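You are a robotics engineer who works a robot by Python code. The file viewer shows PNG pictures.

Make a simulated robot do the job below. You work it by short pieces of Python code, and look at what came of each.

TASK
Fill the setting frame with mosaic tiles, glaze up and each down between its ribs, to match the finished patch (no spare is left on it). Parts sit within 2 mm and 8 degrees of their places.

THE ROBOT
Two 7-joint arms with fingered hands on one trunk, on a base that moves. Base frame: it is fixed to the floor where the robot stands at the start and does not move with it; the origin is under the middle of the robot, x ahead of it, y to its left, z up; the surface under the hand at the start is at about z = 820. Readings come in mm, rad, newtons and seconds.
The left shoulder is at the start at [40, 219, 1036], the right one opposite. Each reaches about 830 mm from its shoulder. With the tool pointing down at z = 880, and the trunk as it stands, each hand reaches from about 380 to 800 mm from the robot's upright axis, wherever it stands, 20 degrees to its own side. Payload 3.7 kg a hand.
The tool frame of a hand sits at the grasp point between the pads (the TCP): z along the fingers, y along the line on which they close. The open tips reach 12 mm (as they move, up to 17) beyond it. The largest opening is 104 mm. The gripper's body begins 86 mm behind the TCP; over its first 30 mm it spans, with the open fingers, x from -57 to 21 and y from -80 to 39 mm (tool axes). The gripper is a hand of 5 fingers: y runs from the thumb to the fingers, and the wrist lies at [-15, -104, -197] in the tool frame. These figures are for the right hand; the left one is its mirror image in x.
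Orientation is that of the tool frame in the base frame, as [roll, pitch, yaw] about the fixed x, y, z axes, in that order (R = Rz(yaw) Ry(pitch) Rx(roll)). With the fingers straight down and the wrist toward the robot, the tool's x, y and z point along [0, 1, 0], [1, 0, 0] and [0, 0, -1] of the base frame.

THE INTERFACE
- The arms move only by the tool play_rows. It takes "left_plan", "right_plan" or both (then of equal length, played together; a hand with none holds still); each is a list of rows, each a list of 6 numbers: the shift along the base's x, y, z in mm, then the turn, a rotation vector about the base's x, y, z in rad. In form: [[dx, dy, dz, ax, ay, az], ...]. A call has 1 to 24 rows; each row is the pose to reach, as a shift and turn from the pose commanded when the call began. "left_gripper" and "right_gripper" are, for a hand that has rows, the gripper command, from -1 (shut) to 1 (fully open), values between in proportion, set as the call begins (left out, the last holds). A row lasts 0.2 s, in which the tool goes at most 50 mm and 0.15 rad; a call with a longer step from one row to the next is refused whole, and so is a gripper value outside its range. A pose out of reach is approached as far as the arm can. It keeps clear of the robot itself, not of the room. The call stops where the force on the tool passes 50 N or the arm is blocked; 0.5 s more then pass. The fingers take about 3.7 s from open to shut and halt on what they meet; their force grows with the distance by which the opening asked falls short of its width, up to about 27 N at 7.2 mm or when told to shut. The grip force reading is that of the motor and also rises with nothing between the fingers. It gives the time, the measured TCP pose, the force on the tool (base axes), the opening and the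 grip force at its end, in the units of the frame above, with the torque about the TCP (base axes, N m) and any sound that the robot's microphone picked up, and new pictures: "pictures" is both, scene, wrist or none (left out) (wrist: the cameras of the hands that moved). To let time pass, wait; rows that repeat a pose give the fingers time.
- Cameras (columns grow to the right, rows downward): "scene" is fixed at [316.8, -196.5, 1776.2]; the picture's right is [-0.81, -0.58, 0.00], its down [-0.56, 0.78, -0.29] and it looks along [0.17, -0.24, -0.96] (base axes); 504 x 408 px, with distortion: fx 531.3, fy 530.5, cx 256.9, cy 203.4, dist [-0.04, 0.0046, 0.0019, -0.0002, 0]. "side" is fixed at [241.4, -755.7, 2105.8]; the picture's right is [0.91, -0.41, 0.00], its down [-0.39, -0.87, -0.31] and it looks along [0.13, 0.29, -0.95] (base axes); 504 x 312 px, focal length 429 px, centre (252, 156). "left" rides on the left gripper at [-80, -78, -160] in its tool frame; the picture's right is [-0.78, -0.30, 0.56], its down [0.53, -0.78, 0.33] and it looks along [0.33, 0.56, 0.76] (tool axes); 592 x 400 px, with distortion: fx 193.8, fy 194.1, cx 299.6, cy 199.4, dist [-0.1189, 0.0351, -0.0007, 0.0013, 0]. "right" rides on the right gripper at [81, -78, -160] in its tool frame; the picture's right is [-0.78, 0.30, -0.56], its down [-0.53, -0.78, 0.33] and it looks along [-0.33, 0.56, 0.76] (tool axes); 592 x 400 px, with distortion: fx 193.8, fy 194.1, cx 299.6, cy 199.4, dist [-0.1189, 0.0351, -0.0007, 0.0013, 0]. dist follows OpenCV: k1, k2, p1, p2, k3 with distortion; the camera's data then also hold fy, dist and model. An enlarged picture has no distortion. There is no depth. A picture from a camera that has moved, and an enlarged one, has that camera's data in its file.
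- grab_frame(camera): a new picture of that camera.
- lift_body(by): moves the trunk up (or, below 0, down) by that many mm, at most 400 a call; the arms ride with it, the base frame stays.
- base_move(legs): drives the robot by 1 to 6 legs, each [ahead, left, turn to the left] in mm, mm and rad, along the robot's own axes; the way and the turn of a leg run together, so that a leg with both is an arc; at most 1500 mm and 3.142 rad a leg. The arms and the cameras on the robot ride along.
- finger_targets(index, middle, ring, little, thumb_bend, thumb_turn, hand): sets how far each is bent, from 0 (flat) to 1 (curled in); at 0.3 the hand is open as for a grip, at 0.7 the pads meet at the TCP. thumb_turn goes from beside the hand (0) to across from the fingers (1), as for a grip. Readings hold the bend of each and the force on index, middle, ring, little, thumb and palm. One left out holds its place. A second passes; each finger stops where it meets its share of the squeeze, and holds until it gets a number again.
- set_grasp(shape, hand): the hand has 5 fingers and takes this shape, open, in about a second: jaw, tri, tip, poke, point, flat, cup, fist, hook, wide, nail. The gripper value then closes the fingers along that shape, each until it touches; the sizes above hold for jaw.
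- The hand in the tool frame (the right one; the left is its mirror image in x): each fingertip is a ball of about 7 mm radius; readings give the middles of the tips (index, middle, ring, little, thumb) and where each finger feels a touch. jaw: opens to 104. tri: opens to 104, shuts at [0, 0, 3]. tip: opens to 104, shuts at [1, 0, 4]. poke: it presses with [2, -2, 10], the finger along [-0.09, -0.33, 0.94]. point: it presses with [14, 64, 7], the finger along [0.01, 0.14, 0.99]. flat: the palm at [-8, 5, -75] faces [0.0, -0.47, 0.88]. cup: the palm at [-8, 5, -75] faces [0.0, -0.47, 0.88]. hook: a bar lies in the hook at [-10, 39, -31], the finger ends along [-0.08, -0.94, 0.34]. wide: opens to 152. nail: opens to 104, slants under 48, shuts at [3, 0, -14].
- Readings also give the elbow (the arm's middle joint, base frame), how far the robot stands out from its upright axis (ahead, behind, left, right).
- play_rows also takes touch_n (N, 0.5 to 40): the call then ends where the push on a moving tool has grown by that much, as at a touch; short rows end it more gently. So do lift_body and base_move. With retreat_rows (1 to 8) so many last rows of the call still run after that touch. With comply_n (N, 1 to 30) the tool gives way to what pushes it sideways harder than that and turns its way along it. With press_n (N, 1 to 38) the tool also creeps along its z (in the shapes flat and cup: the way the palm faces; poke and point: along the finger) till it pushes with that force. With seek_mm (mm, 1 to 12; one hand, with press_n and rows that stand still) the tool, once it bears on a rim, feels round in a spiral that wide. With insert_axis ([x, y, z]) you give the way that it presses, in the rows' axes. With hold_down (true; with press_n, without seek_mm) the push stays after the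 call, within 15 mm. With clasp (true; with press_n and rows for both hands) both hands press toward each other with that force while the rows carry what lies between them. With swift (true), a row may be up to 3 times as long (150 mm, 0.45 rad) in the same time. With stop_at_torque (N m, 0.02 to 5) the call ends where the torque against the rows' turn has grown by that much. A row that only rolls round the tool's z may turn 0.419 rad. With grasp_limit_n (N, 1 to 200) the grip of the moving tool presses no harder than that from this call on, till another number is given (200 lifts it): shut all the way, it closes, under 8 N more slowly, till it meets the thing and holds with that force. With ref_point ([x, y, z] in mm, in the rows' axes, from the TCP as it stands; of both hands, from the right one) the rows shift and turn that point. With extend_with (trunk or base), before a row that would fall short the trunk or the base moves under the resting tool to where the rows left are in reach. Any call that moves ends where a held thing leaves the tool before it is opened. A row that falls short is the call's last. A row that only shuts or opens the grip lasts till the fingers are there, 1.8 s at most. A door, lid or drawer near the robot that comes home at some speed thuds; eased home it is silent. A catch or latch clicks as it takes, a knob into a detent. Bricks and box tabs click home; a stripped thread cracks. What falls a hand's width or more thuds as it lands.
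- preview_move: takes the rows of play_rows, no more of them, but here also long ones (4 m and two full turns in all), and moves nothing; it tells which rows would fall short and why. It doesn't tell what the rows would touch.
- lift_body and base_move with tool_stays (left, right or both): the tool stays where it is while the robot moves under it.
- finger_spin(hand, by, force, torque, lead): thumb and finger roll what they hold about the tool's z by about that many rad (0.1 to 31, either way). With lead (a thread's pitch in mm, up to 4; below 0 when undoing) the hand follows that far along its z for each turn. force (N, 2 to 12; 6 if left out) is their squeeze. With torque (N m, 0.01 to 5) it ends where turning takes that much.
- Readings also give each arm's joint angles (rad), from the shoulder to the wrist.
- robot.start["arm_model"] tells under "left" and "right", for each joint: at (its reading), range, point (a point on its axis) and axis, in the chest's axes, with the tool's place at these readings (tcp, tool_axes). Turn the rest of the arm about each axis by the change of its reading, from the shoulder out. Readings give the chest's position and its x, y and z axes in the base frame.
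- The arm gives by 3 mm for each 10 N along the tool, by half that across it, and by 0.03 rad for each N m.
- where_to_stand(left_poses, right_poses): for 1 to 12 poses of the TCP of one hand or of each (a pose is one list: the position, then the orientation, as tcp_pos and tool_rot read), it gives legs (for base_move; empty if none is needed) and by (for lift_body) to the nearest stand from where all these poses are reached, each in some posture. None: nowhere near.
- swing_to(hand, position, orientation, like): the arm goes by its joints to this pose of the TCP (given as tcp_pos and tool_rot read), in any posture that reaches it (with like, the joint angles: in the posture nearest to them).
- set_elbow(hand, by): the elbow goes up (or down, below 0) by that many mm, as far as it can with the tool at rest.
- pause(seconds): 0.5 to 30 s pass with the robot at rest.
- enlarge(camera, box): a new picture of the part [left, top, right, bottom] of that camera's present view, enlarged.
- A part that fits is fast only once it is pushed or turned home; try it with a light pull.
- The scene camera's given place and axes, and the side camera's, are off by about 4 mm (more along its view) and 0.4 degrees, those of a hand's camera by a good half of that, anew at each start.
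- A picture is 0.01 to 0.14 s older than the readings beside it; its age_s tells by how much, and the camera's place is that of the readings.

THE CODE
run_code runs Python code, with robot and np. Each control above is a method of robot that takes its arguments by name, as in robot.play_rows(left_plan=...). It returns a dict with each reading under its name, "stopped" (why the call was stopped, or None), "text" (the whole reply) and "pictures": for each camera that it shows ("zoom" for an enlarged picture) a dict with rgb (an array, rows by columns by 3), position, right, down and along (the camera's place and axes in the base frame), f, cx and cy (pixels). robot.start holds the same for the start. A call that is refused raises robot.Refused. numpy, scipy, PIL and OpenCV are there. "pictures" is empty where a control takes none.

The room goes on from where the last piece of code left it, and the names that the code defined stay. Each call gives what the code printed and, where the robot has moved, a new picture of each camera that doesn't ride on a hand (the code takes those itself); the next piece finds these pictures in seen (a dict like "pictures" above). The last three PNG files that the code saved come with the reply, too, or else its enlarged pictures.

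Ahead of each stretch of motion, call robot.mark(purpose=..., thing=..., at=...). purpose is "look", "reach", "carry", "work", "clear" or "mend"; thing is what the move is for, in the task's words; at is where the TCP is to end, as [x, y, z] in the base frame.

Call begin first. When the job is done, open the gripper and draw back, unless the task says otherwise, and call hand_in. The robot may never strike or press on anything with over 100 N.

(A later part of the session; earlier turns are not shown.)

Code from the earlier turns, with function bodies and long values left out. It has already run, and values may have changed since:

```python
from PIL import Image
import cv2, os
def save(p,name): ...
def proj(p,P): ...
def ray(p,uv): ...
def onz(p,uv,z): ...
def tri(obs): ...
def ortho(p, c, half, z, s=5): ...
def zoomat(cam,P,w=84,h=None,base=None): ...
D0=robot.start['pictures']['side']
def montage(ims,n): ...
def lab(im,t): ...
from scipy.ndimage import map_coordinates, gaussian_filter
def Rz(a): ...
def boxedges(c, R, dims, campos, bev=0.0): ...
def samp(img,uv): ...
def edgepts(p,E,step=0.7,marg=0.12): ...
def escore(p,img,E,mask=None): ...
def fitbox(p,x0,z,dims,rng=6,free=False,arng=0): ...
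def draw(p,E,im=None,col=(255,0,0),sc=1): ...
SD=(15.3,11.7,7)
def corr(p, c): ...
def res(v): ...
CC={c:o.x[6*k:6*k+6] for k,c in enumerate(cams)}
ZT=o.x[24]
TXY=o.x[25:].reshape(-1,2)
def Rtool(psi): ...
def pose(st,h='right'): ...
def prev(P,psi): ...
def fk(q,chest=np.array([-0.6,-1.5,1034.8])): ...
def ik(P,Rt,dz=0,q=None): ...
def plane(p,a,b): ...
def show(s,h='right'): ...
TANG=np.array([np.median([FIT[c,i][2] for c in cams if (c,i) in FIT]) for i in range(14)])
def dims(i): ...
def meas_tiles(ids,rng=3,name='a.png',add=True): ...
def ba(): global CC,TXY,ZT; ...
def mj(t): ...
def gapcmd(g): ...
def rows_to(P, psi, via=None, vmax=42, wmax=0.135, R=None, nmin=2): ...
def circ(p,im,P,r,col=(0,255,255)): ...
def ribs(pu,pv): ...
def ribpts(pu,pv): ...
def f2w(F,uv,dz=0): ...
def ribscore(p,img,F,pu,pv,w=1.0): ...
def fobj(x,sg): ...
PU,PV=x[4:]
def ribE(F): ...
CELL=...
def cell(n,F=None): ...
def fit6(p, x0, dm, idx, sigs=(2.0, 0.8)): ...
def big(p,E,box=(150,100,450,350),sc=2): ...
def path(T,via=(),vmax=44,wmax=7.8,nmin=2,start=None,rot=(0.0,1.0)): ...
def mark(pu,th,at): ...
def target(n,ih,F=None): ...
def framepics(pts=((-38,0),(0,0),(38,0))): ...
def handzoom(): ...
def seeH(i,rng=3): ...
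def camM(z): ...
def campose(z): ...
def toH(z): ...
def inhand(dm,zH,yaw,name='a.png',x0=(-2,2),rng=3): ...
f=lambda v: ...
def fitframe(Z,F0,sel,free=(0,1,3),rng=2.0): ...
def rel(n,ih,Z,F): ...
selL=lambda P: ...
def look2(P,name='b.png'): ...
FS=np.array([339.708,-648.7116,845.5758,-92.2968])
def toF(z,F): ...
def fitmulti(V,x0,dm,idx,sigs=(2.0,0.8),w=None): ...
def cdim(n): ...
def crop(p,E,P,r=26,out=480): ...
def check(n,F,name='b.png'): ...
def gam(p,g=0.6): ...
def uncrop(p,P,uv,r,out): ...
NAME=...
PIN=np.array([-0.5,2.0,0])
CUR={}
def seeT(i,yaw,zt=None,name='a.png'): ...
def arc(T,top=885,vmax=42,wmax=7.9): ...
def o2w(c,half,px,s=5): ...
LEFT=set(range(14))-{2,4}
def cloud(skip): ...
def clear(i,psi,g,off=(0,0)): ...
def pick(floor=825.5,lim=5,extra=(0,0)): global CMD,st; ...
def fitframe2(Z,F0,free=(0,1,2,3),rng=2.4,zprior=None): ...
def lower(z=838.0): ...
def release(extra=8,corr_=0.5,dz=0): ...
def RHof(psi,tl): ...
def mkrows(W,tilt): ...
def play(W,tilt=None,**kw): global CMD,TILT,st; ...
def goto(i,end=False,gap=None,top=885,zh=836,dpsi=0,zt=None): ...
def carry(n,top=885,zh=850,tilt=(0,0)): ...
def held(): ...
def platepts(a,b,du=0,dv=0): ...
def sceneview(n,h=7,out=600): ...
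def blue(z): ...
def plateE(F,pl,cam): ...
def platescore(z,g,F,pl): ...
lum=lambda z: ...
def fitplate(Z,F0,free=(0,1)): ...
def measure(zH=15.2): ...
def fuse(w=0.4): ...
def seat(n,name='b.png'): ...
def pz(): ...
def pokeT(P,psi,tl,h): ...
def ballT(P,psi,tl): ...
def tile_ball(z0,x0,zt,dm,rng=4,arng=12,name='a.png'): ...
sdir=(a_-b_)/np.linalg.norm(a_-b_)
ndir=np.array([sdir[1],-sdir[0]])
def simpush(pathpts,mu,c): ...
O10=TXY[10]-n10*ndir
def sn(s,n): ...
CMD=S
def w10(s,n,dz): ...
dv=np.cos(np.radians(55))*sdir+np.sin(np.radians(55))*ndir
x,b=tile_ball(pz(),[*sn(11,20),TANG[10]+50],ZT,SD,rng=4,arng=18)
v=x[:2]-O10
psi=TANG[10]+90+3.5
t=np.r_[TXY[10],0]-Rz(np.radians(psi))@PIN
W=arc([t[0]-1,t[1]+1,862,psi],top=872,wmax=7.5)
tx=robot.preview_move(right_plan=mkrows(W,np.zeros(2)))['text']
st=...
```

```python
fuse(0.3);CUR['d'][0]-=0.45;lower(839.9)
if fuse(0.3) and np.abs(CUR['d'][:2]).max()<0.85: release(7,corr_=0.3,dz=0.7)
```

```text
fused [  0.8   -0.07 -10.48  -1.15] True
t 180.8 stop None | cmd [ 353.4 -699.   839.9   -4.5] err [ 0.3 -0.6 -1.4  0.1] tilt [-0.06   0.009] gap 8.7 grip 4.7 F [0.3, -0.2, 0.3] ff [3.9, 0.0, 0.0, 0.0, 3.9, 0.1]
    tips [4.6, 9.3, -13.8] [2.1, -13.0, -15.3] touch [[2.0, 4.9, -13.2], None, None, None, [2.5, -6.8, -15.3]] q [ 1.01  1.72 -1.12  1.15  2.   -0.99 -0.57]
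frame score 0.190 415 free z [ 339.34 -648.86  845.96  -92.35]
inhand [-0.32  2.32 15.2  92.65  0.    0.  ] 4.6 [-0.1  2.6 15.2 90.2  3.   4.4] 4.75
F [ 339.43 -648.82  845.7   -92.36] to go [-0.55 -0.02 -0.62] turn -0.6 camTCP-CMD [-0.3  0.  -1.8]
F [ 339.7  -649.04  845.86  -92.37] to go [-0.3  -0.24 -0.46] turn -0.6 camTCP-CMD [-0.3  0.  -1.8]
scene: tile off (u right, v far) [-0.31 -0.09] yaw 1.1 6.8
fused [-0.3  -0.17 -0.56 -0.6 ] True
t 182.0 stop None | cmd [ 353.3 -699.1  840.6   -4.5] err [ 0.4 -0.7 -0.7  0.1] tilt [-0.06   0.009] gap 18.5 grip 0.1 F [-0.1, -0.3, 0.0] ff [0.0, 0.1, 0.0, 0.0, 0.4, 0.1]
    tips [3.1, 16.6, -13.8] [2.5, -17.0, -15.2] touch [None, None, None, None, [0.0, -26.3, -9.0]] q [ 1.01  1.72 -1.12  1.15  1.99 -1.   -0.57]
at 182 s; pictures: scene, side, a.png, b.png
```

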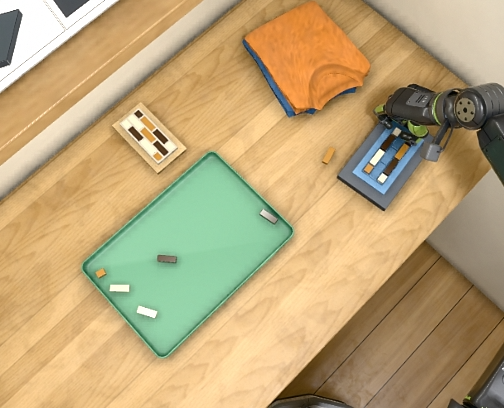

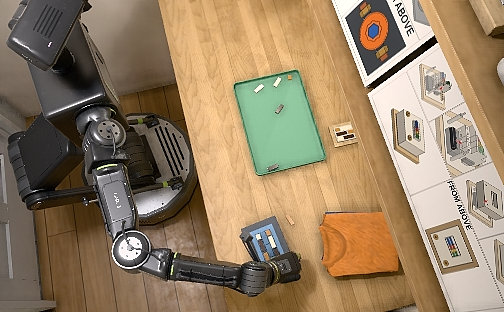

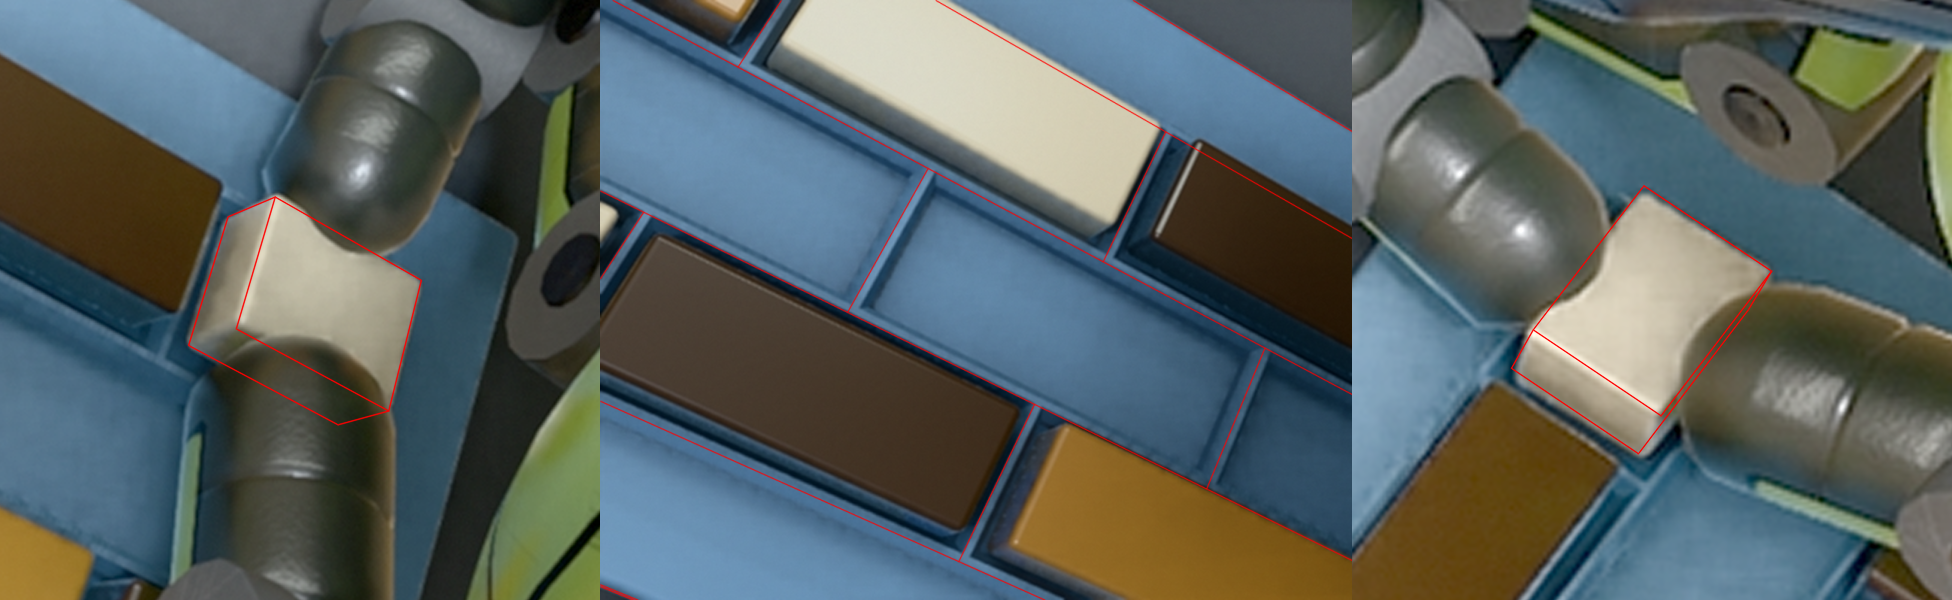

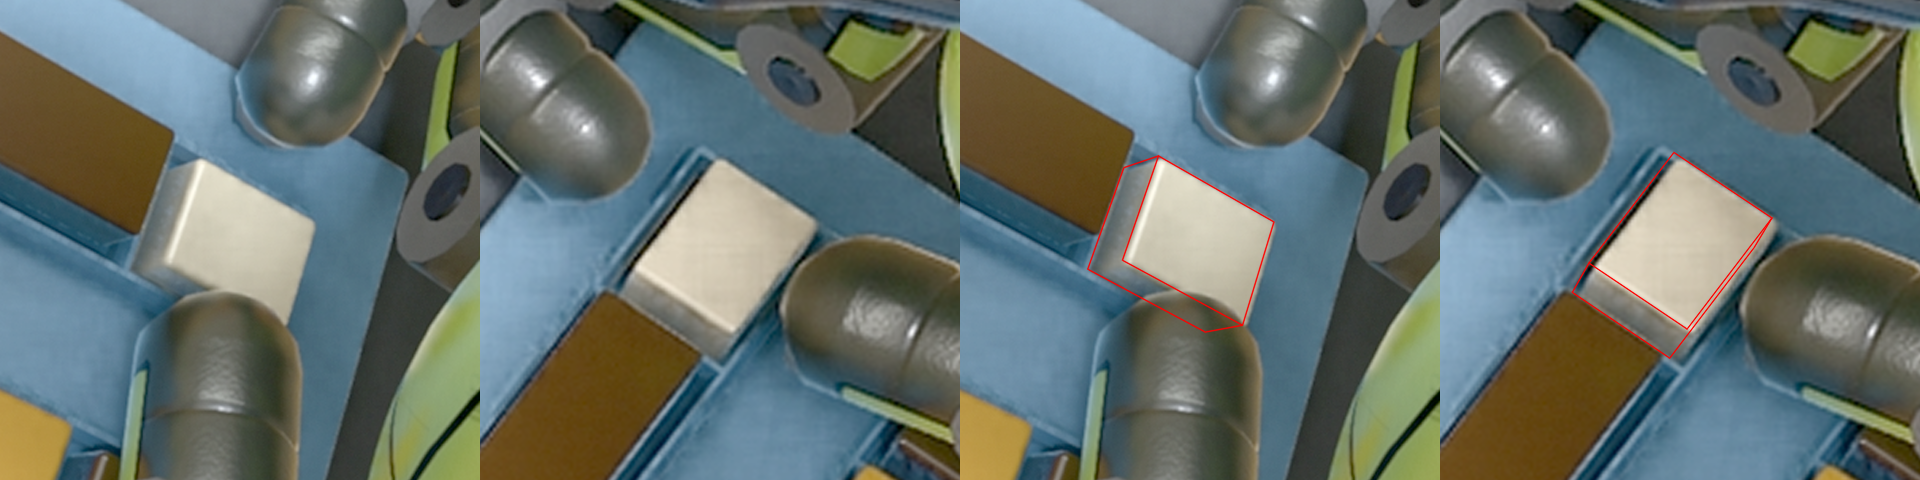

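```python
print(clear(7,30.2,43),clear(13,15,43))
goto(7,end=True,top=880,gap=43)
```

```text
[np.float64(47.3), np.float64(77.4)] [np.float64(3.3), np.float64(24.8)]
t 182.9 stop None | cmd [ 355.2 -695.   852.1   -4.5] err [ 0.4 -0.1 -2.   0.1] tilt [-0.06   0.007] gap 18.9 grip 0.1 F [0.3, 1.0, -0.1] ff [0.1, 0.1, 0.0, 0.0, 0.0, 0.0]
    tips [3.1, 16.6, -13.8] [2.5, -17.0, -15.2] touch None q [ 1.01  1.72 -1.09  1.17  1.96 -1.02 -0.54]
t 186.8 stop None | cmd [ 561.8 -251.3  836.    30.2] err [-0.2  0.6 -0.8 -0.2] tilt [-0.01  0.  ] gap 42.4 grip 0.0 F [0.6, 0.1, -0.8] ff [0.0, 0.0, 0.0, 0.0, 0.0, 0.0]
    tips [0.4, 27.9, -14.0] [2.2, -29.6, -14.9] touch None q [ 1.16  0.92 -0.99  1.62  1.28 -1.18  0.09]
tile in hand frame [-0.17  2.64 -0.04] 5.4
at 187 s; pictures: scene, side, a.png
```

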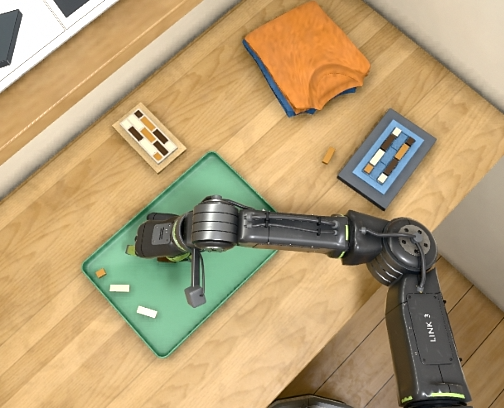

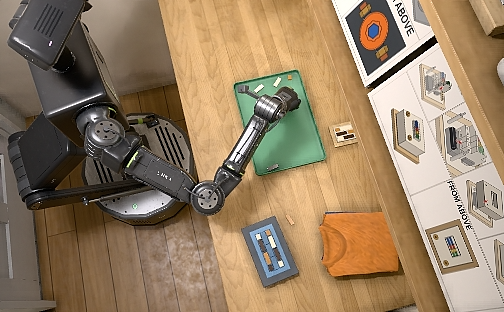

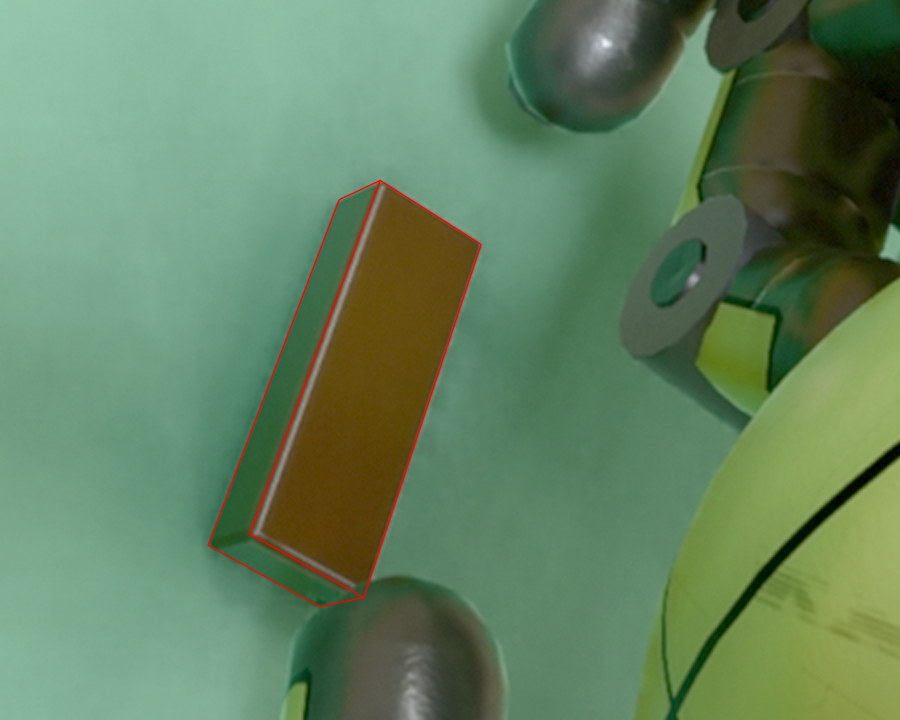

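```python
PIN=np.array([-0.6,1.7,0])
pick()
z=toH(handzoom());Image.fromarray(big(gam(z),[],(130,20,480,399))).save('b.png');print(st['right_fingertips'],st['right_grip_force'])
```

```text
t 188.1 stop None | cmd [ 561.7 -250.3  817.8   30.2] err [-1.   1.2  0.8 -0.2] tilt [-0.006  0.002] gap 42.4 grip 0.2 F [-0.3, -0.8, 0.3] ff [0.7, 0.0, 0.0, 0.0, 0.0, 0.1]
    tips [0.4, 27.9, -14.0] [2.2, -29.6, -14.9] touch [[5.8, 24.7, -5.9], None, None, None, None] q [ 1.12  0.92 -1.    1.62  1.26 -1.15  0.08]
press [562.7, -250.1, 816.5] [0.3, -0.1, 3.0] [2.7, 0.1, 0.0, 0.0, 0.1, 0.0] [[5.0, 25.7, -6.9], None, None, None, None]
shut 190.4 [562.2, -250.7, 817.1] [-0.4, -0.8, 4.3] 30.4 [6.7, 0.0, 0.1, 0.1, 6.1, 0.1] [[3.0, 17.4, -10.5], None, None, None, [0.9, -18.4, -13.5]]
inhand [-0.53  2.87 15.2   0.69  0.    0.  ] 3.96 [-0.16  2.69 15.2  -0.27  1.62  2.96] 4.0
[[3.1, 21.1, -14.5], [-9.4, -3.6, -53.2], [-24.7, -7.3, -61.2], [-36.3, -7.8, -67.4], [2.0, -24.6, -15.7]] 5.0
at 190 s; pictures: scene, side, a.png, b.png
```

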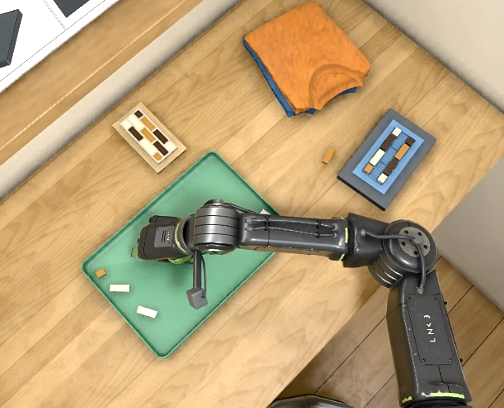

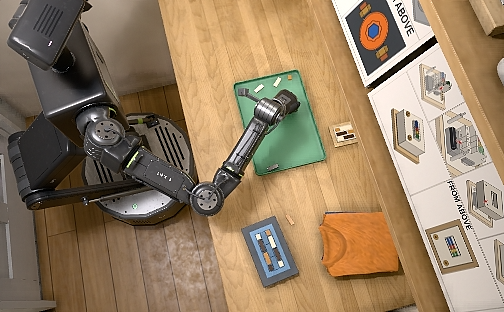

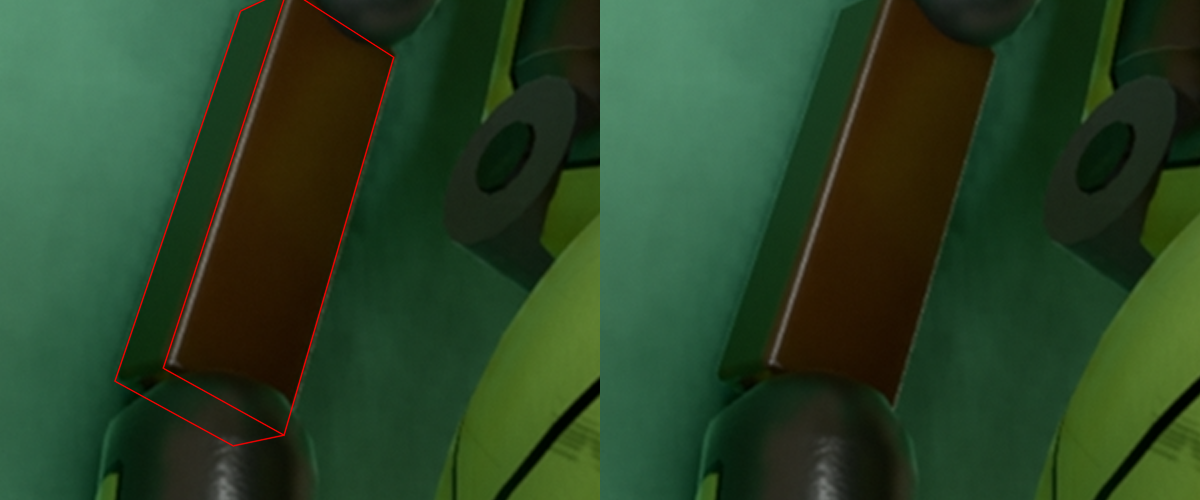

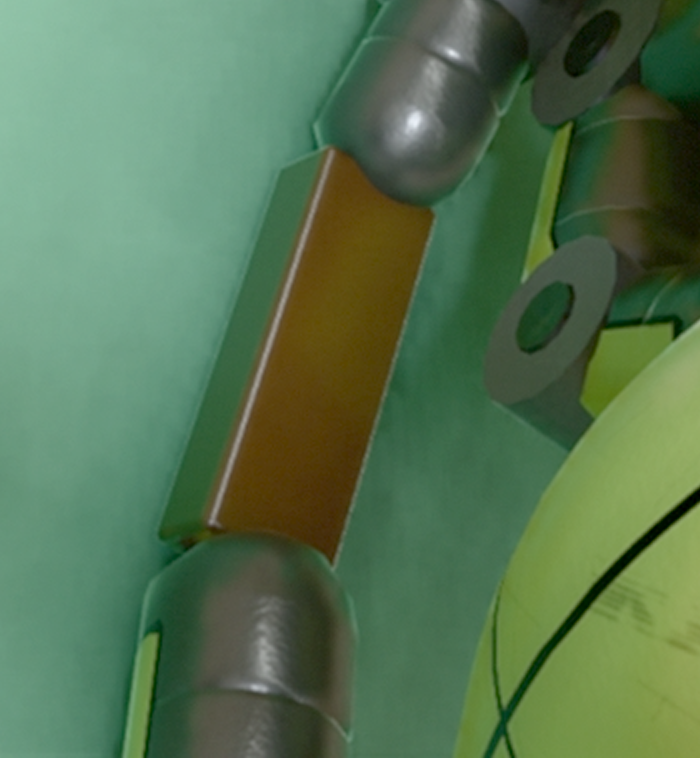

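```python
def carry(n,top=885,zh=850,tilt=(0,0)):
    CUR['n']=n;LEFT.discard(CUR['i']);T=target(n,CUR['ih'])-[0.5,0.0,0,0];T[2]=zh
    T[:2]-=(RHof(T[3],tilt)@[0,0,8.2])[:2]
    W=arc(T,top=top);tx=robot.preview_move(right_plan=mkrows(W,np.array(tilt,float)))['text']
    if 'every row' not in tx: print(tx);return
    mark('carry',NAME[CUR['i']]+' mosaic tile',[T[0],T[1],839])
    play(W,tilt=tilt)
    if not st['stopped']: return measure()
carry('b1',top=884,zh=851,tilt=(1,0))
```

```text
t 195.4 stop None | cmd [ 338.6 -611.6  851.   -93. ] err [ 0.7 -0.2 -2.4 -0. ] tilt [ 0.001 -0.014] gap 29.8 grip 5.1 F [0.7, 0.1, -0.1] ff [4.3, 0.0, 0.1, 0.1, 4.5, 0.0]
    tips [2.2, 20.8, -14.2] [2.3, -24.3, -13.9] touch [[0.7, 16.9, -13.0], None, None, None, [1.3, -17.8, -14.5]] q [ 0.92  1.66 -0.94  1.83  0.98 -1.69  1.78]
frame score 0.040 95 free z [ 339.84 -649.9   845.68  -92.35]
inhand [-0.12  2.83 15.2   0.45  0.    0.  ] 4.71 [ 0.3  2.4 15.2 -0.9  2.2  6.1] 4.71
F [ 339.74 -650.17  845.43  -92.35] to go [ -0.52  -0.13 -11.7 ] turn 0.2 camTCP-CMD [ 0.4 -0.7 -2.1]
F [ 339.51 -650.92  845.43  -92.35] to go [ -0.75  -0.88 -11.7 ] turn 0.2 camTCP-CMD [ 0.4 -0.7 -2.1]
scene: tile off (u right, v far) [ 0.35 -0.02] yaw 2.4 2.4
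at 195 s; pictures: scene, side, a.png
```

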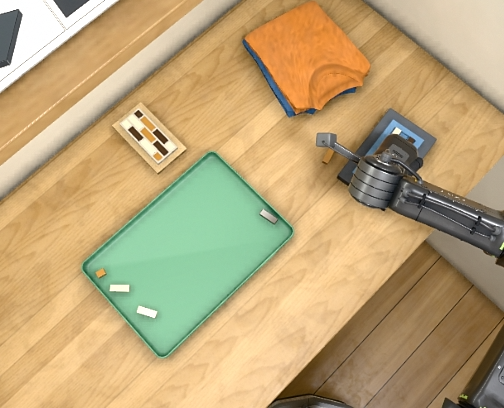

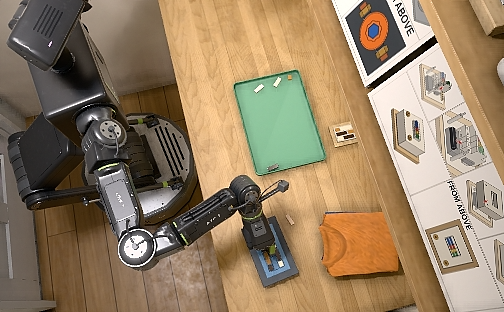

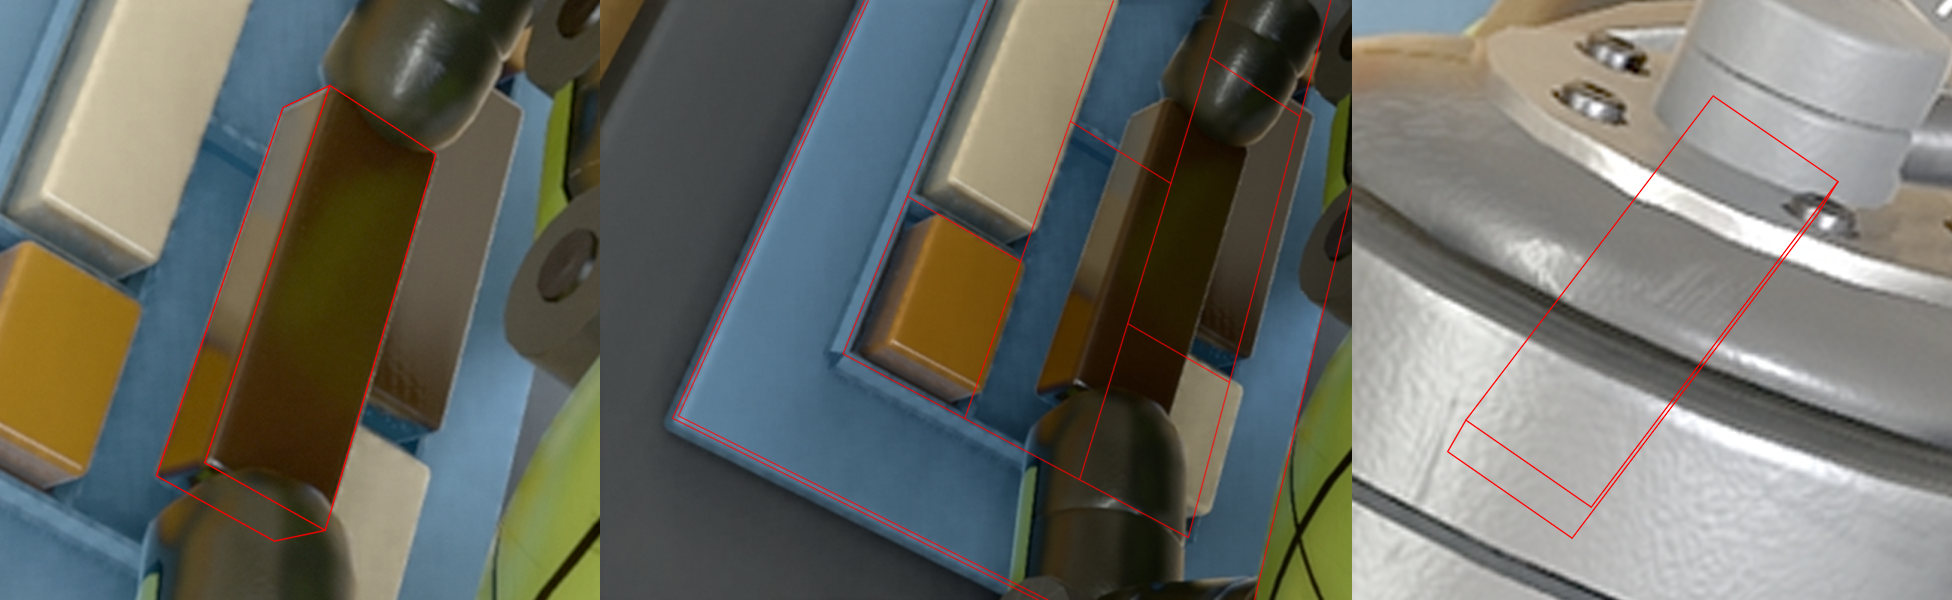

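```python
PLACED=['a1','a2','a3','a4','c1','c2','c3','c4']
def overlay(F,name='a.png',h=None):
    z=toF(corr(handzoom(),CC['right']),F);E=ribE(np.zeros(4))
    im=cv2.resize(gam(z,.7)['rgb'],None,fx=3,fy=3,interpolation=cv2.INTER_CUBIC);draw(z,E,im,sc=3)
    for n in PLACED: draw(z,[e for e in boxedges(np.r_[np.array(CELL[n])*[PU,PV],4.5],np.eye(3),cdim(n),z['position']) if e[2] in('top','in')],im,col=(0,255,0),sc=3)
    Image.fromarray(im[:,:1400]).save(name)
def sideview(n,h,name='b.png'):
    z=toF(corr(zoomat('side',cell(n),base=D0),CC['side']),FS);c=np.r_[np.array(CELL[n])*[PU,PV],h]
    Image.fromarray(np.hstack([crop(gam(z),e,c,r=30,out=600) for e in([],boxedges(c,np.eye(3),cdim(n),z['position']))])).save(name)
overlay(CUR['F']);sideview('b1',18.7)
```

```text
at 195 s; pictures: a.png, b.png
```

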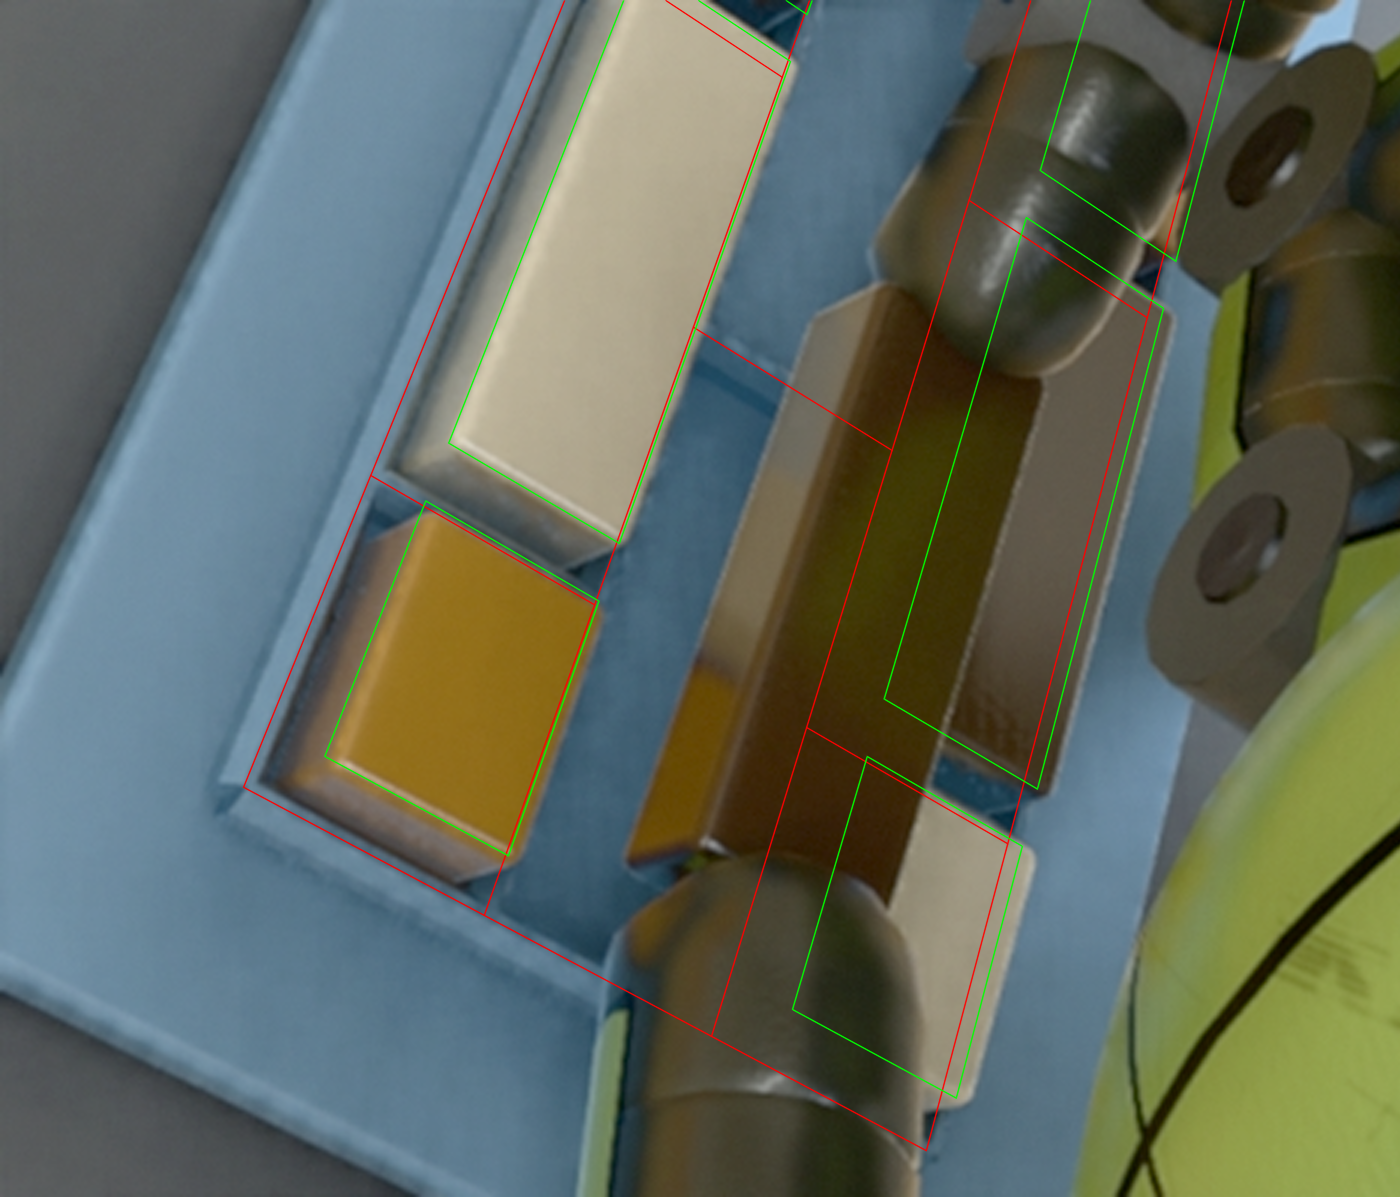

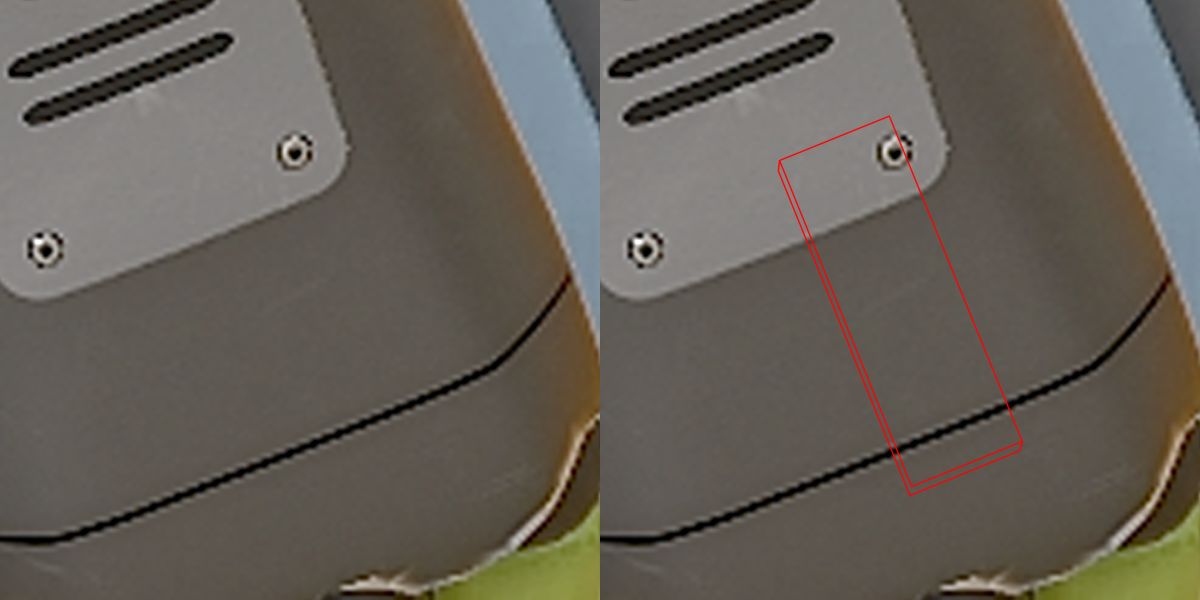

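```python
CUR['d']=np.array([-0.9,-0.1,0,0.2]);lower(839.3);os.replace('a.png','c.png');overlay(CUR['F'])
```

```text
t 196.8 stop None | cmd [ 337.7 -611.7  839.3  -92.8] err [ 0.9 -0.   0.  -0.1] tilt [ 0.001 -0.014] gap 29.8 grip 5.3 F [0.5, 1.1, 1.5] ff [5.0, 0.0, 0.1, 0.1, 6.4, 0.0]
    tips [1.8, 21.9, -13.8] [2.4, -24.0, -15.9] touch [[1.4, 16.6, -12.7], None, None, None, [-1.2, -17.9, -12.2]] q [ 0.9   1.66 -0.96  1.83  0.97 -1.66  1.8 ]
frame score 0.027 91 free z [ 340.23 -648.87  847.76  -92.46]
inhand [ 1.38  0.74 15.2   1.95  0.    0.  ] 3.2 [ 1.2  0.9 15.2  0.6  1.7 -3.3] 3.19
F [ 340.05 -649.23  846.96  -92.32] to go [ 2.55  2.97 -0.02] turn -1.3 camTCP-CMD [ 0.7 -1.4 -0.5]
F [ 340.14 -649.52  846.96  -92.32] to go [ 2.63  2.68 -0.02] turn -1.3 camTCP-CMD [ 0.7 -1.4 -0.5]
scene: tile off (u right, v far) [-4.92  0.92] yaw 5.0 3.3
at 197 s; pictures: scene, side, c.png, a.png
```

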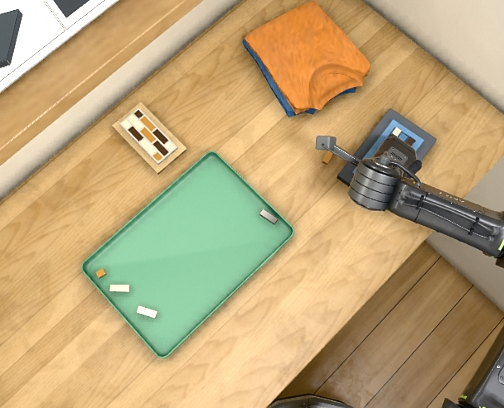

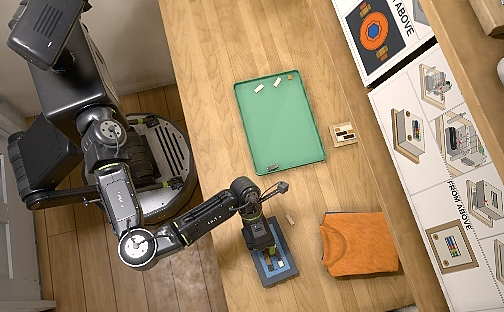

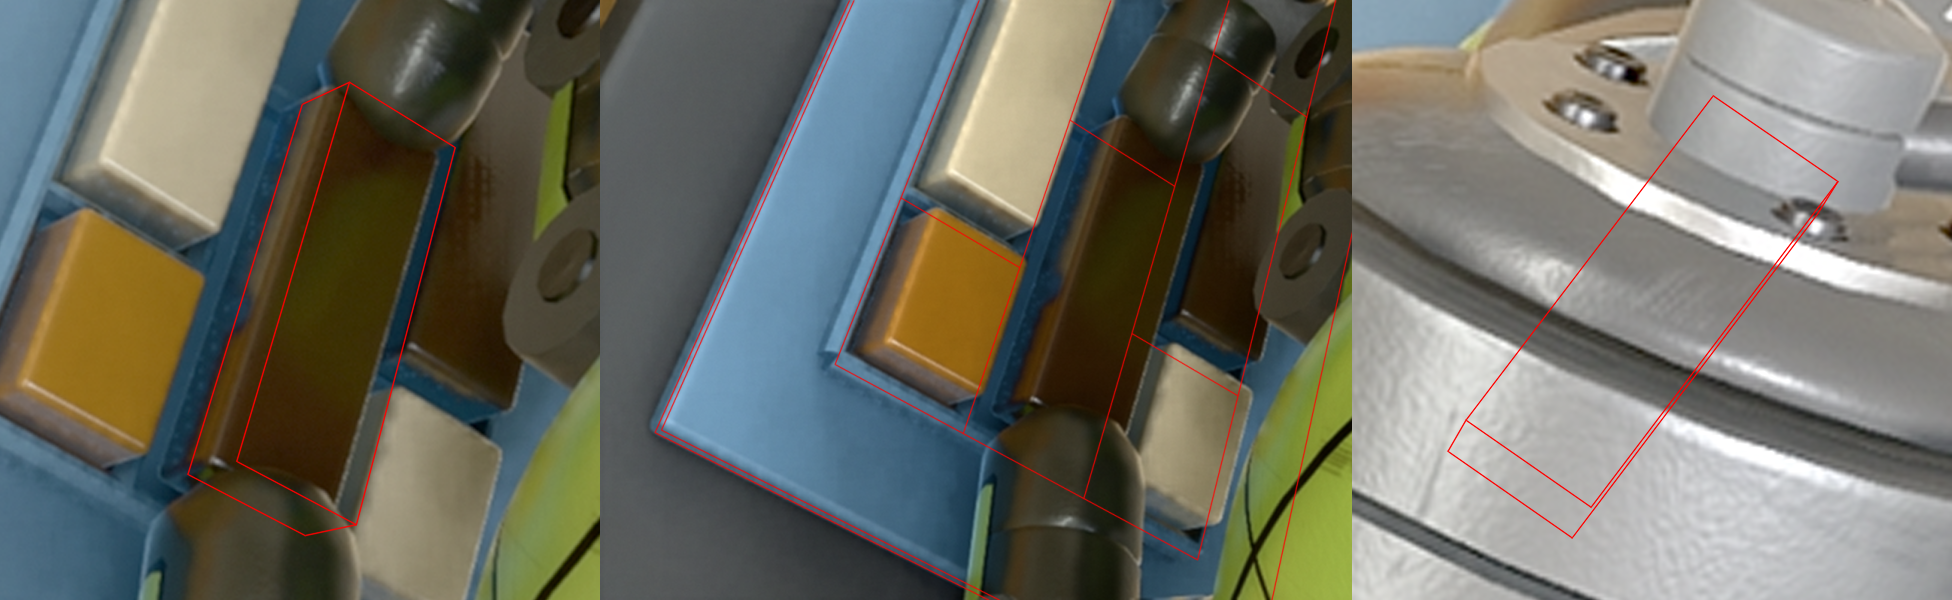

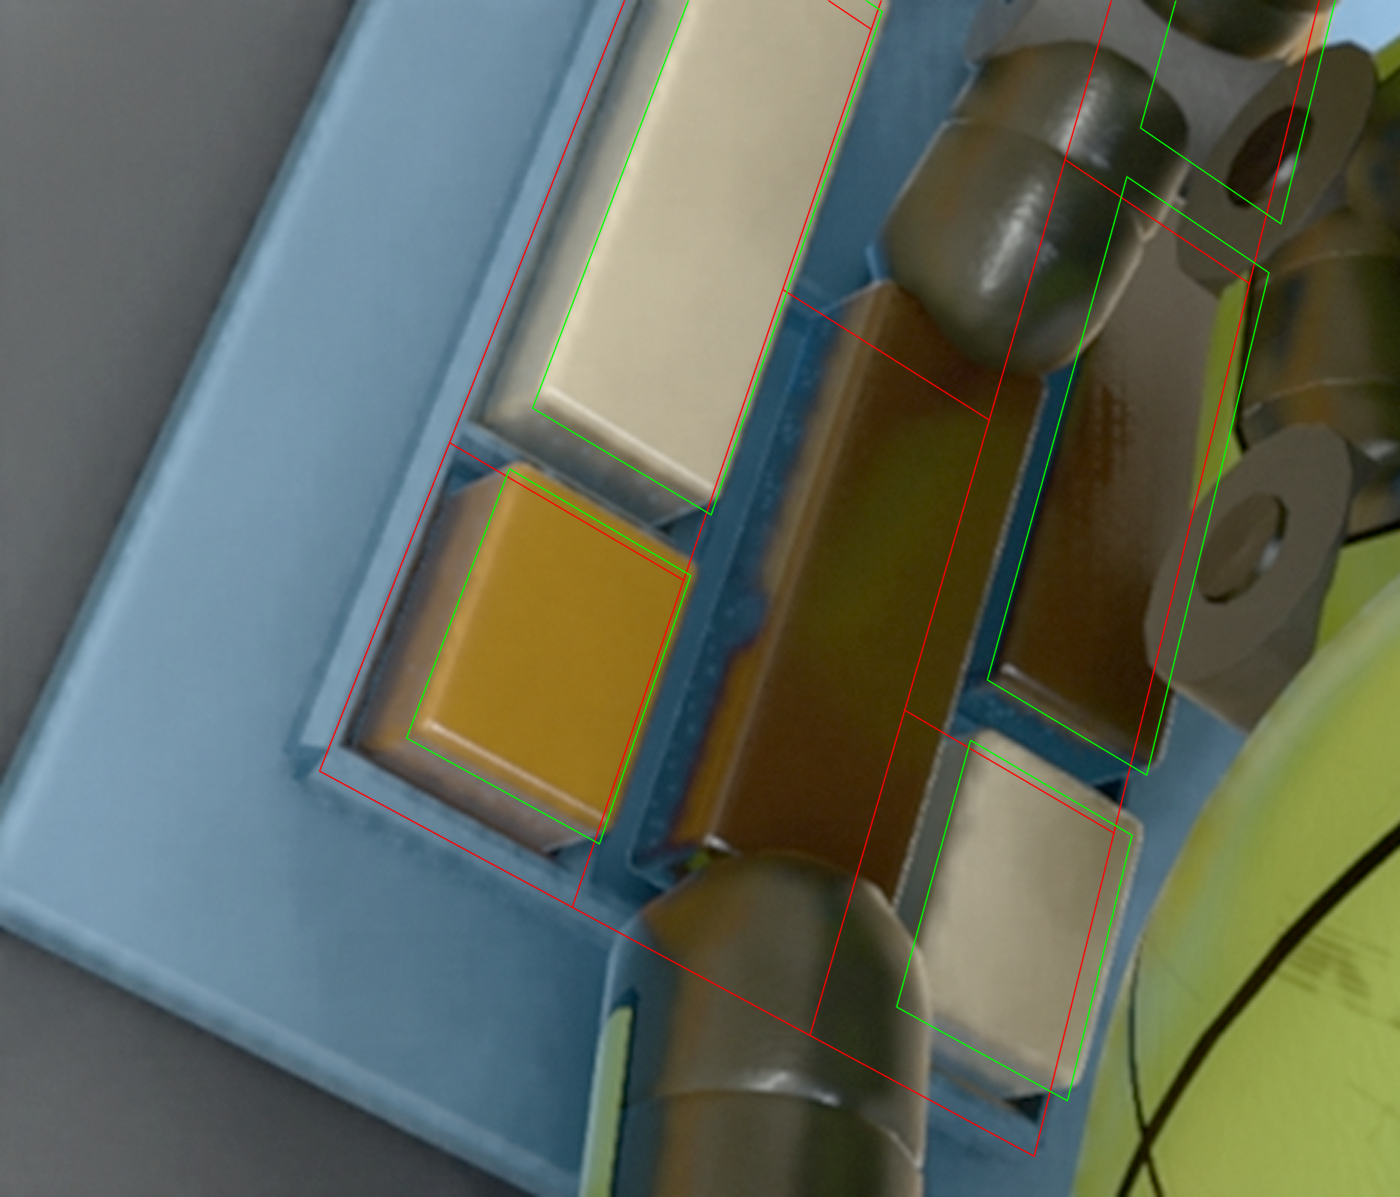

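```python
CUR['d']=np.array([0.5,0.5,0,0]);release(7,corr_=0.5,dz=0.7);PLACED.append('b1')
REF={'a2':(0,0,0),'a1':(-.2,-.3,0),'a4':(-.2,-.45,0)}
def fitrefs(names,z0=None,Fz=None):
    z0=z0 or handzoom();z=corr(z0,CC['right']);F=np.array([340,-649.5,847.7+campose(z0)[0][2]-CMD[2] if Fz is None else Fz,-92.33])
    def sc(F,g): return sum(escore(z,g,[e for e in boxedges(f2w(F,np.array(CELL[n])*[PU,PV]+REF[n][:2],4.5),Rz(np.radians(F[3])),cdim(n),z['position']) if e[2]=='top'])*cdim(n)[0] for n in names)
    g=gaussian_filter(z['rgb'].astype(float),(1.5,1.5,0));b=max((sc(F+[dx,dy,0,0],g),dx,dy) for dx in np.arange(-2.4,2.5,.2) for dy in np.arange(-2.4,2.5,.2))
    return F+[b[1],b[2],0,0]
F=fitrefs(['a1','a2']);print(F);overlay(F)
```

```text
t 198.3 stop None | cmd [ 338.  -611.4  840.   -92.8] err [ 1.1  0.  -1.8 -0.1] tilt [ 0.001 -0.014] gap 40.9 grip 0.1 F [0.5, -0.2, 0.4] ff [0.0, 0.0, 0.0, 0.0, 0.1, 0.0]
    tips [2.6, 26.6, -13.3] [1.5, -28.9, -13.6] touch None q [ 0.9   1.66 -0.95  1.83  0.97 -1.66  1.8 ]
[ 338.6    -649.7     845.4746  -92.33  ]
at 198 s; pictures: scene, side, b.png, a.png
```

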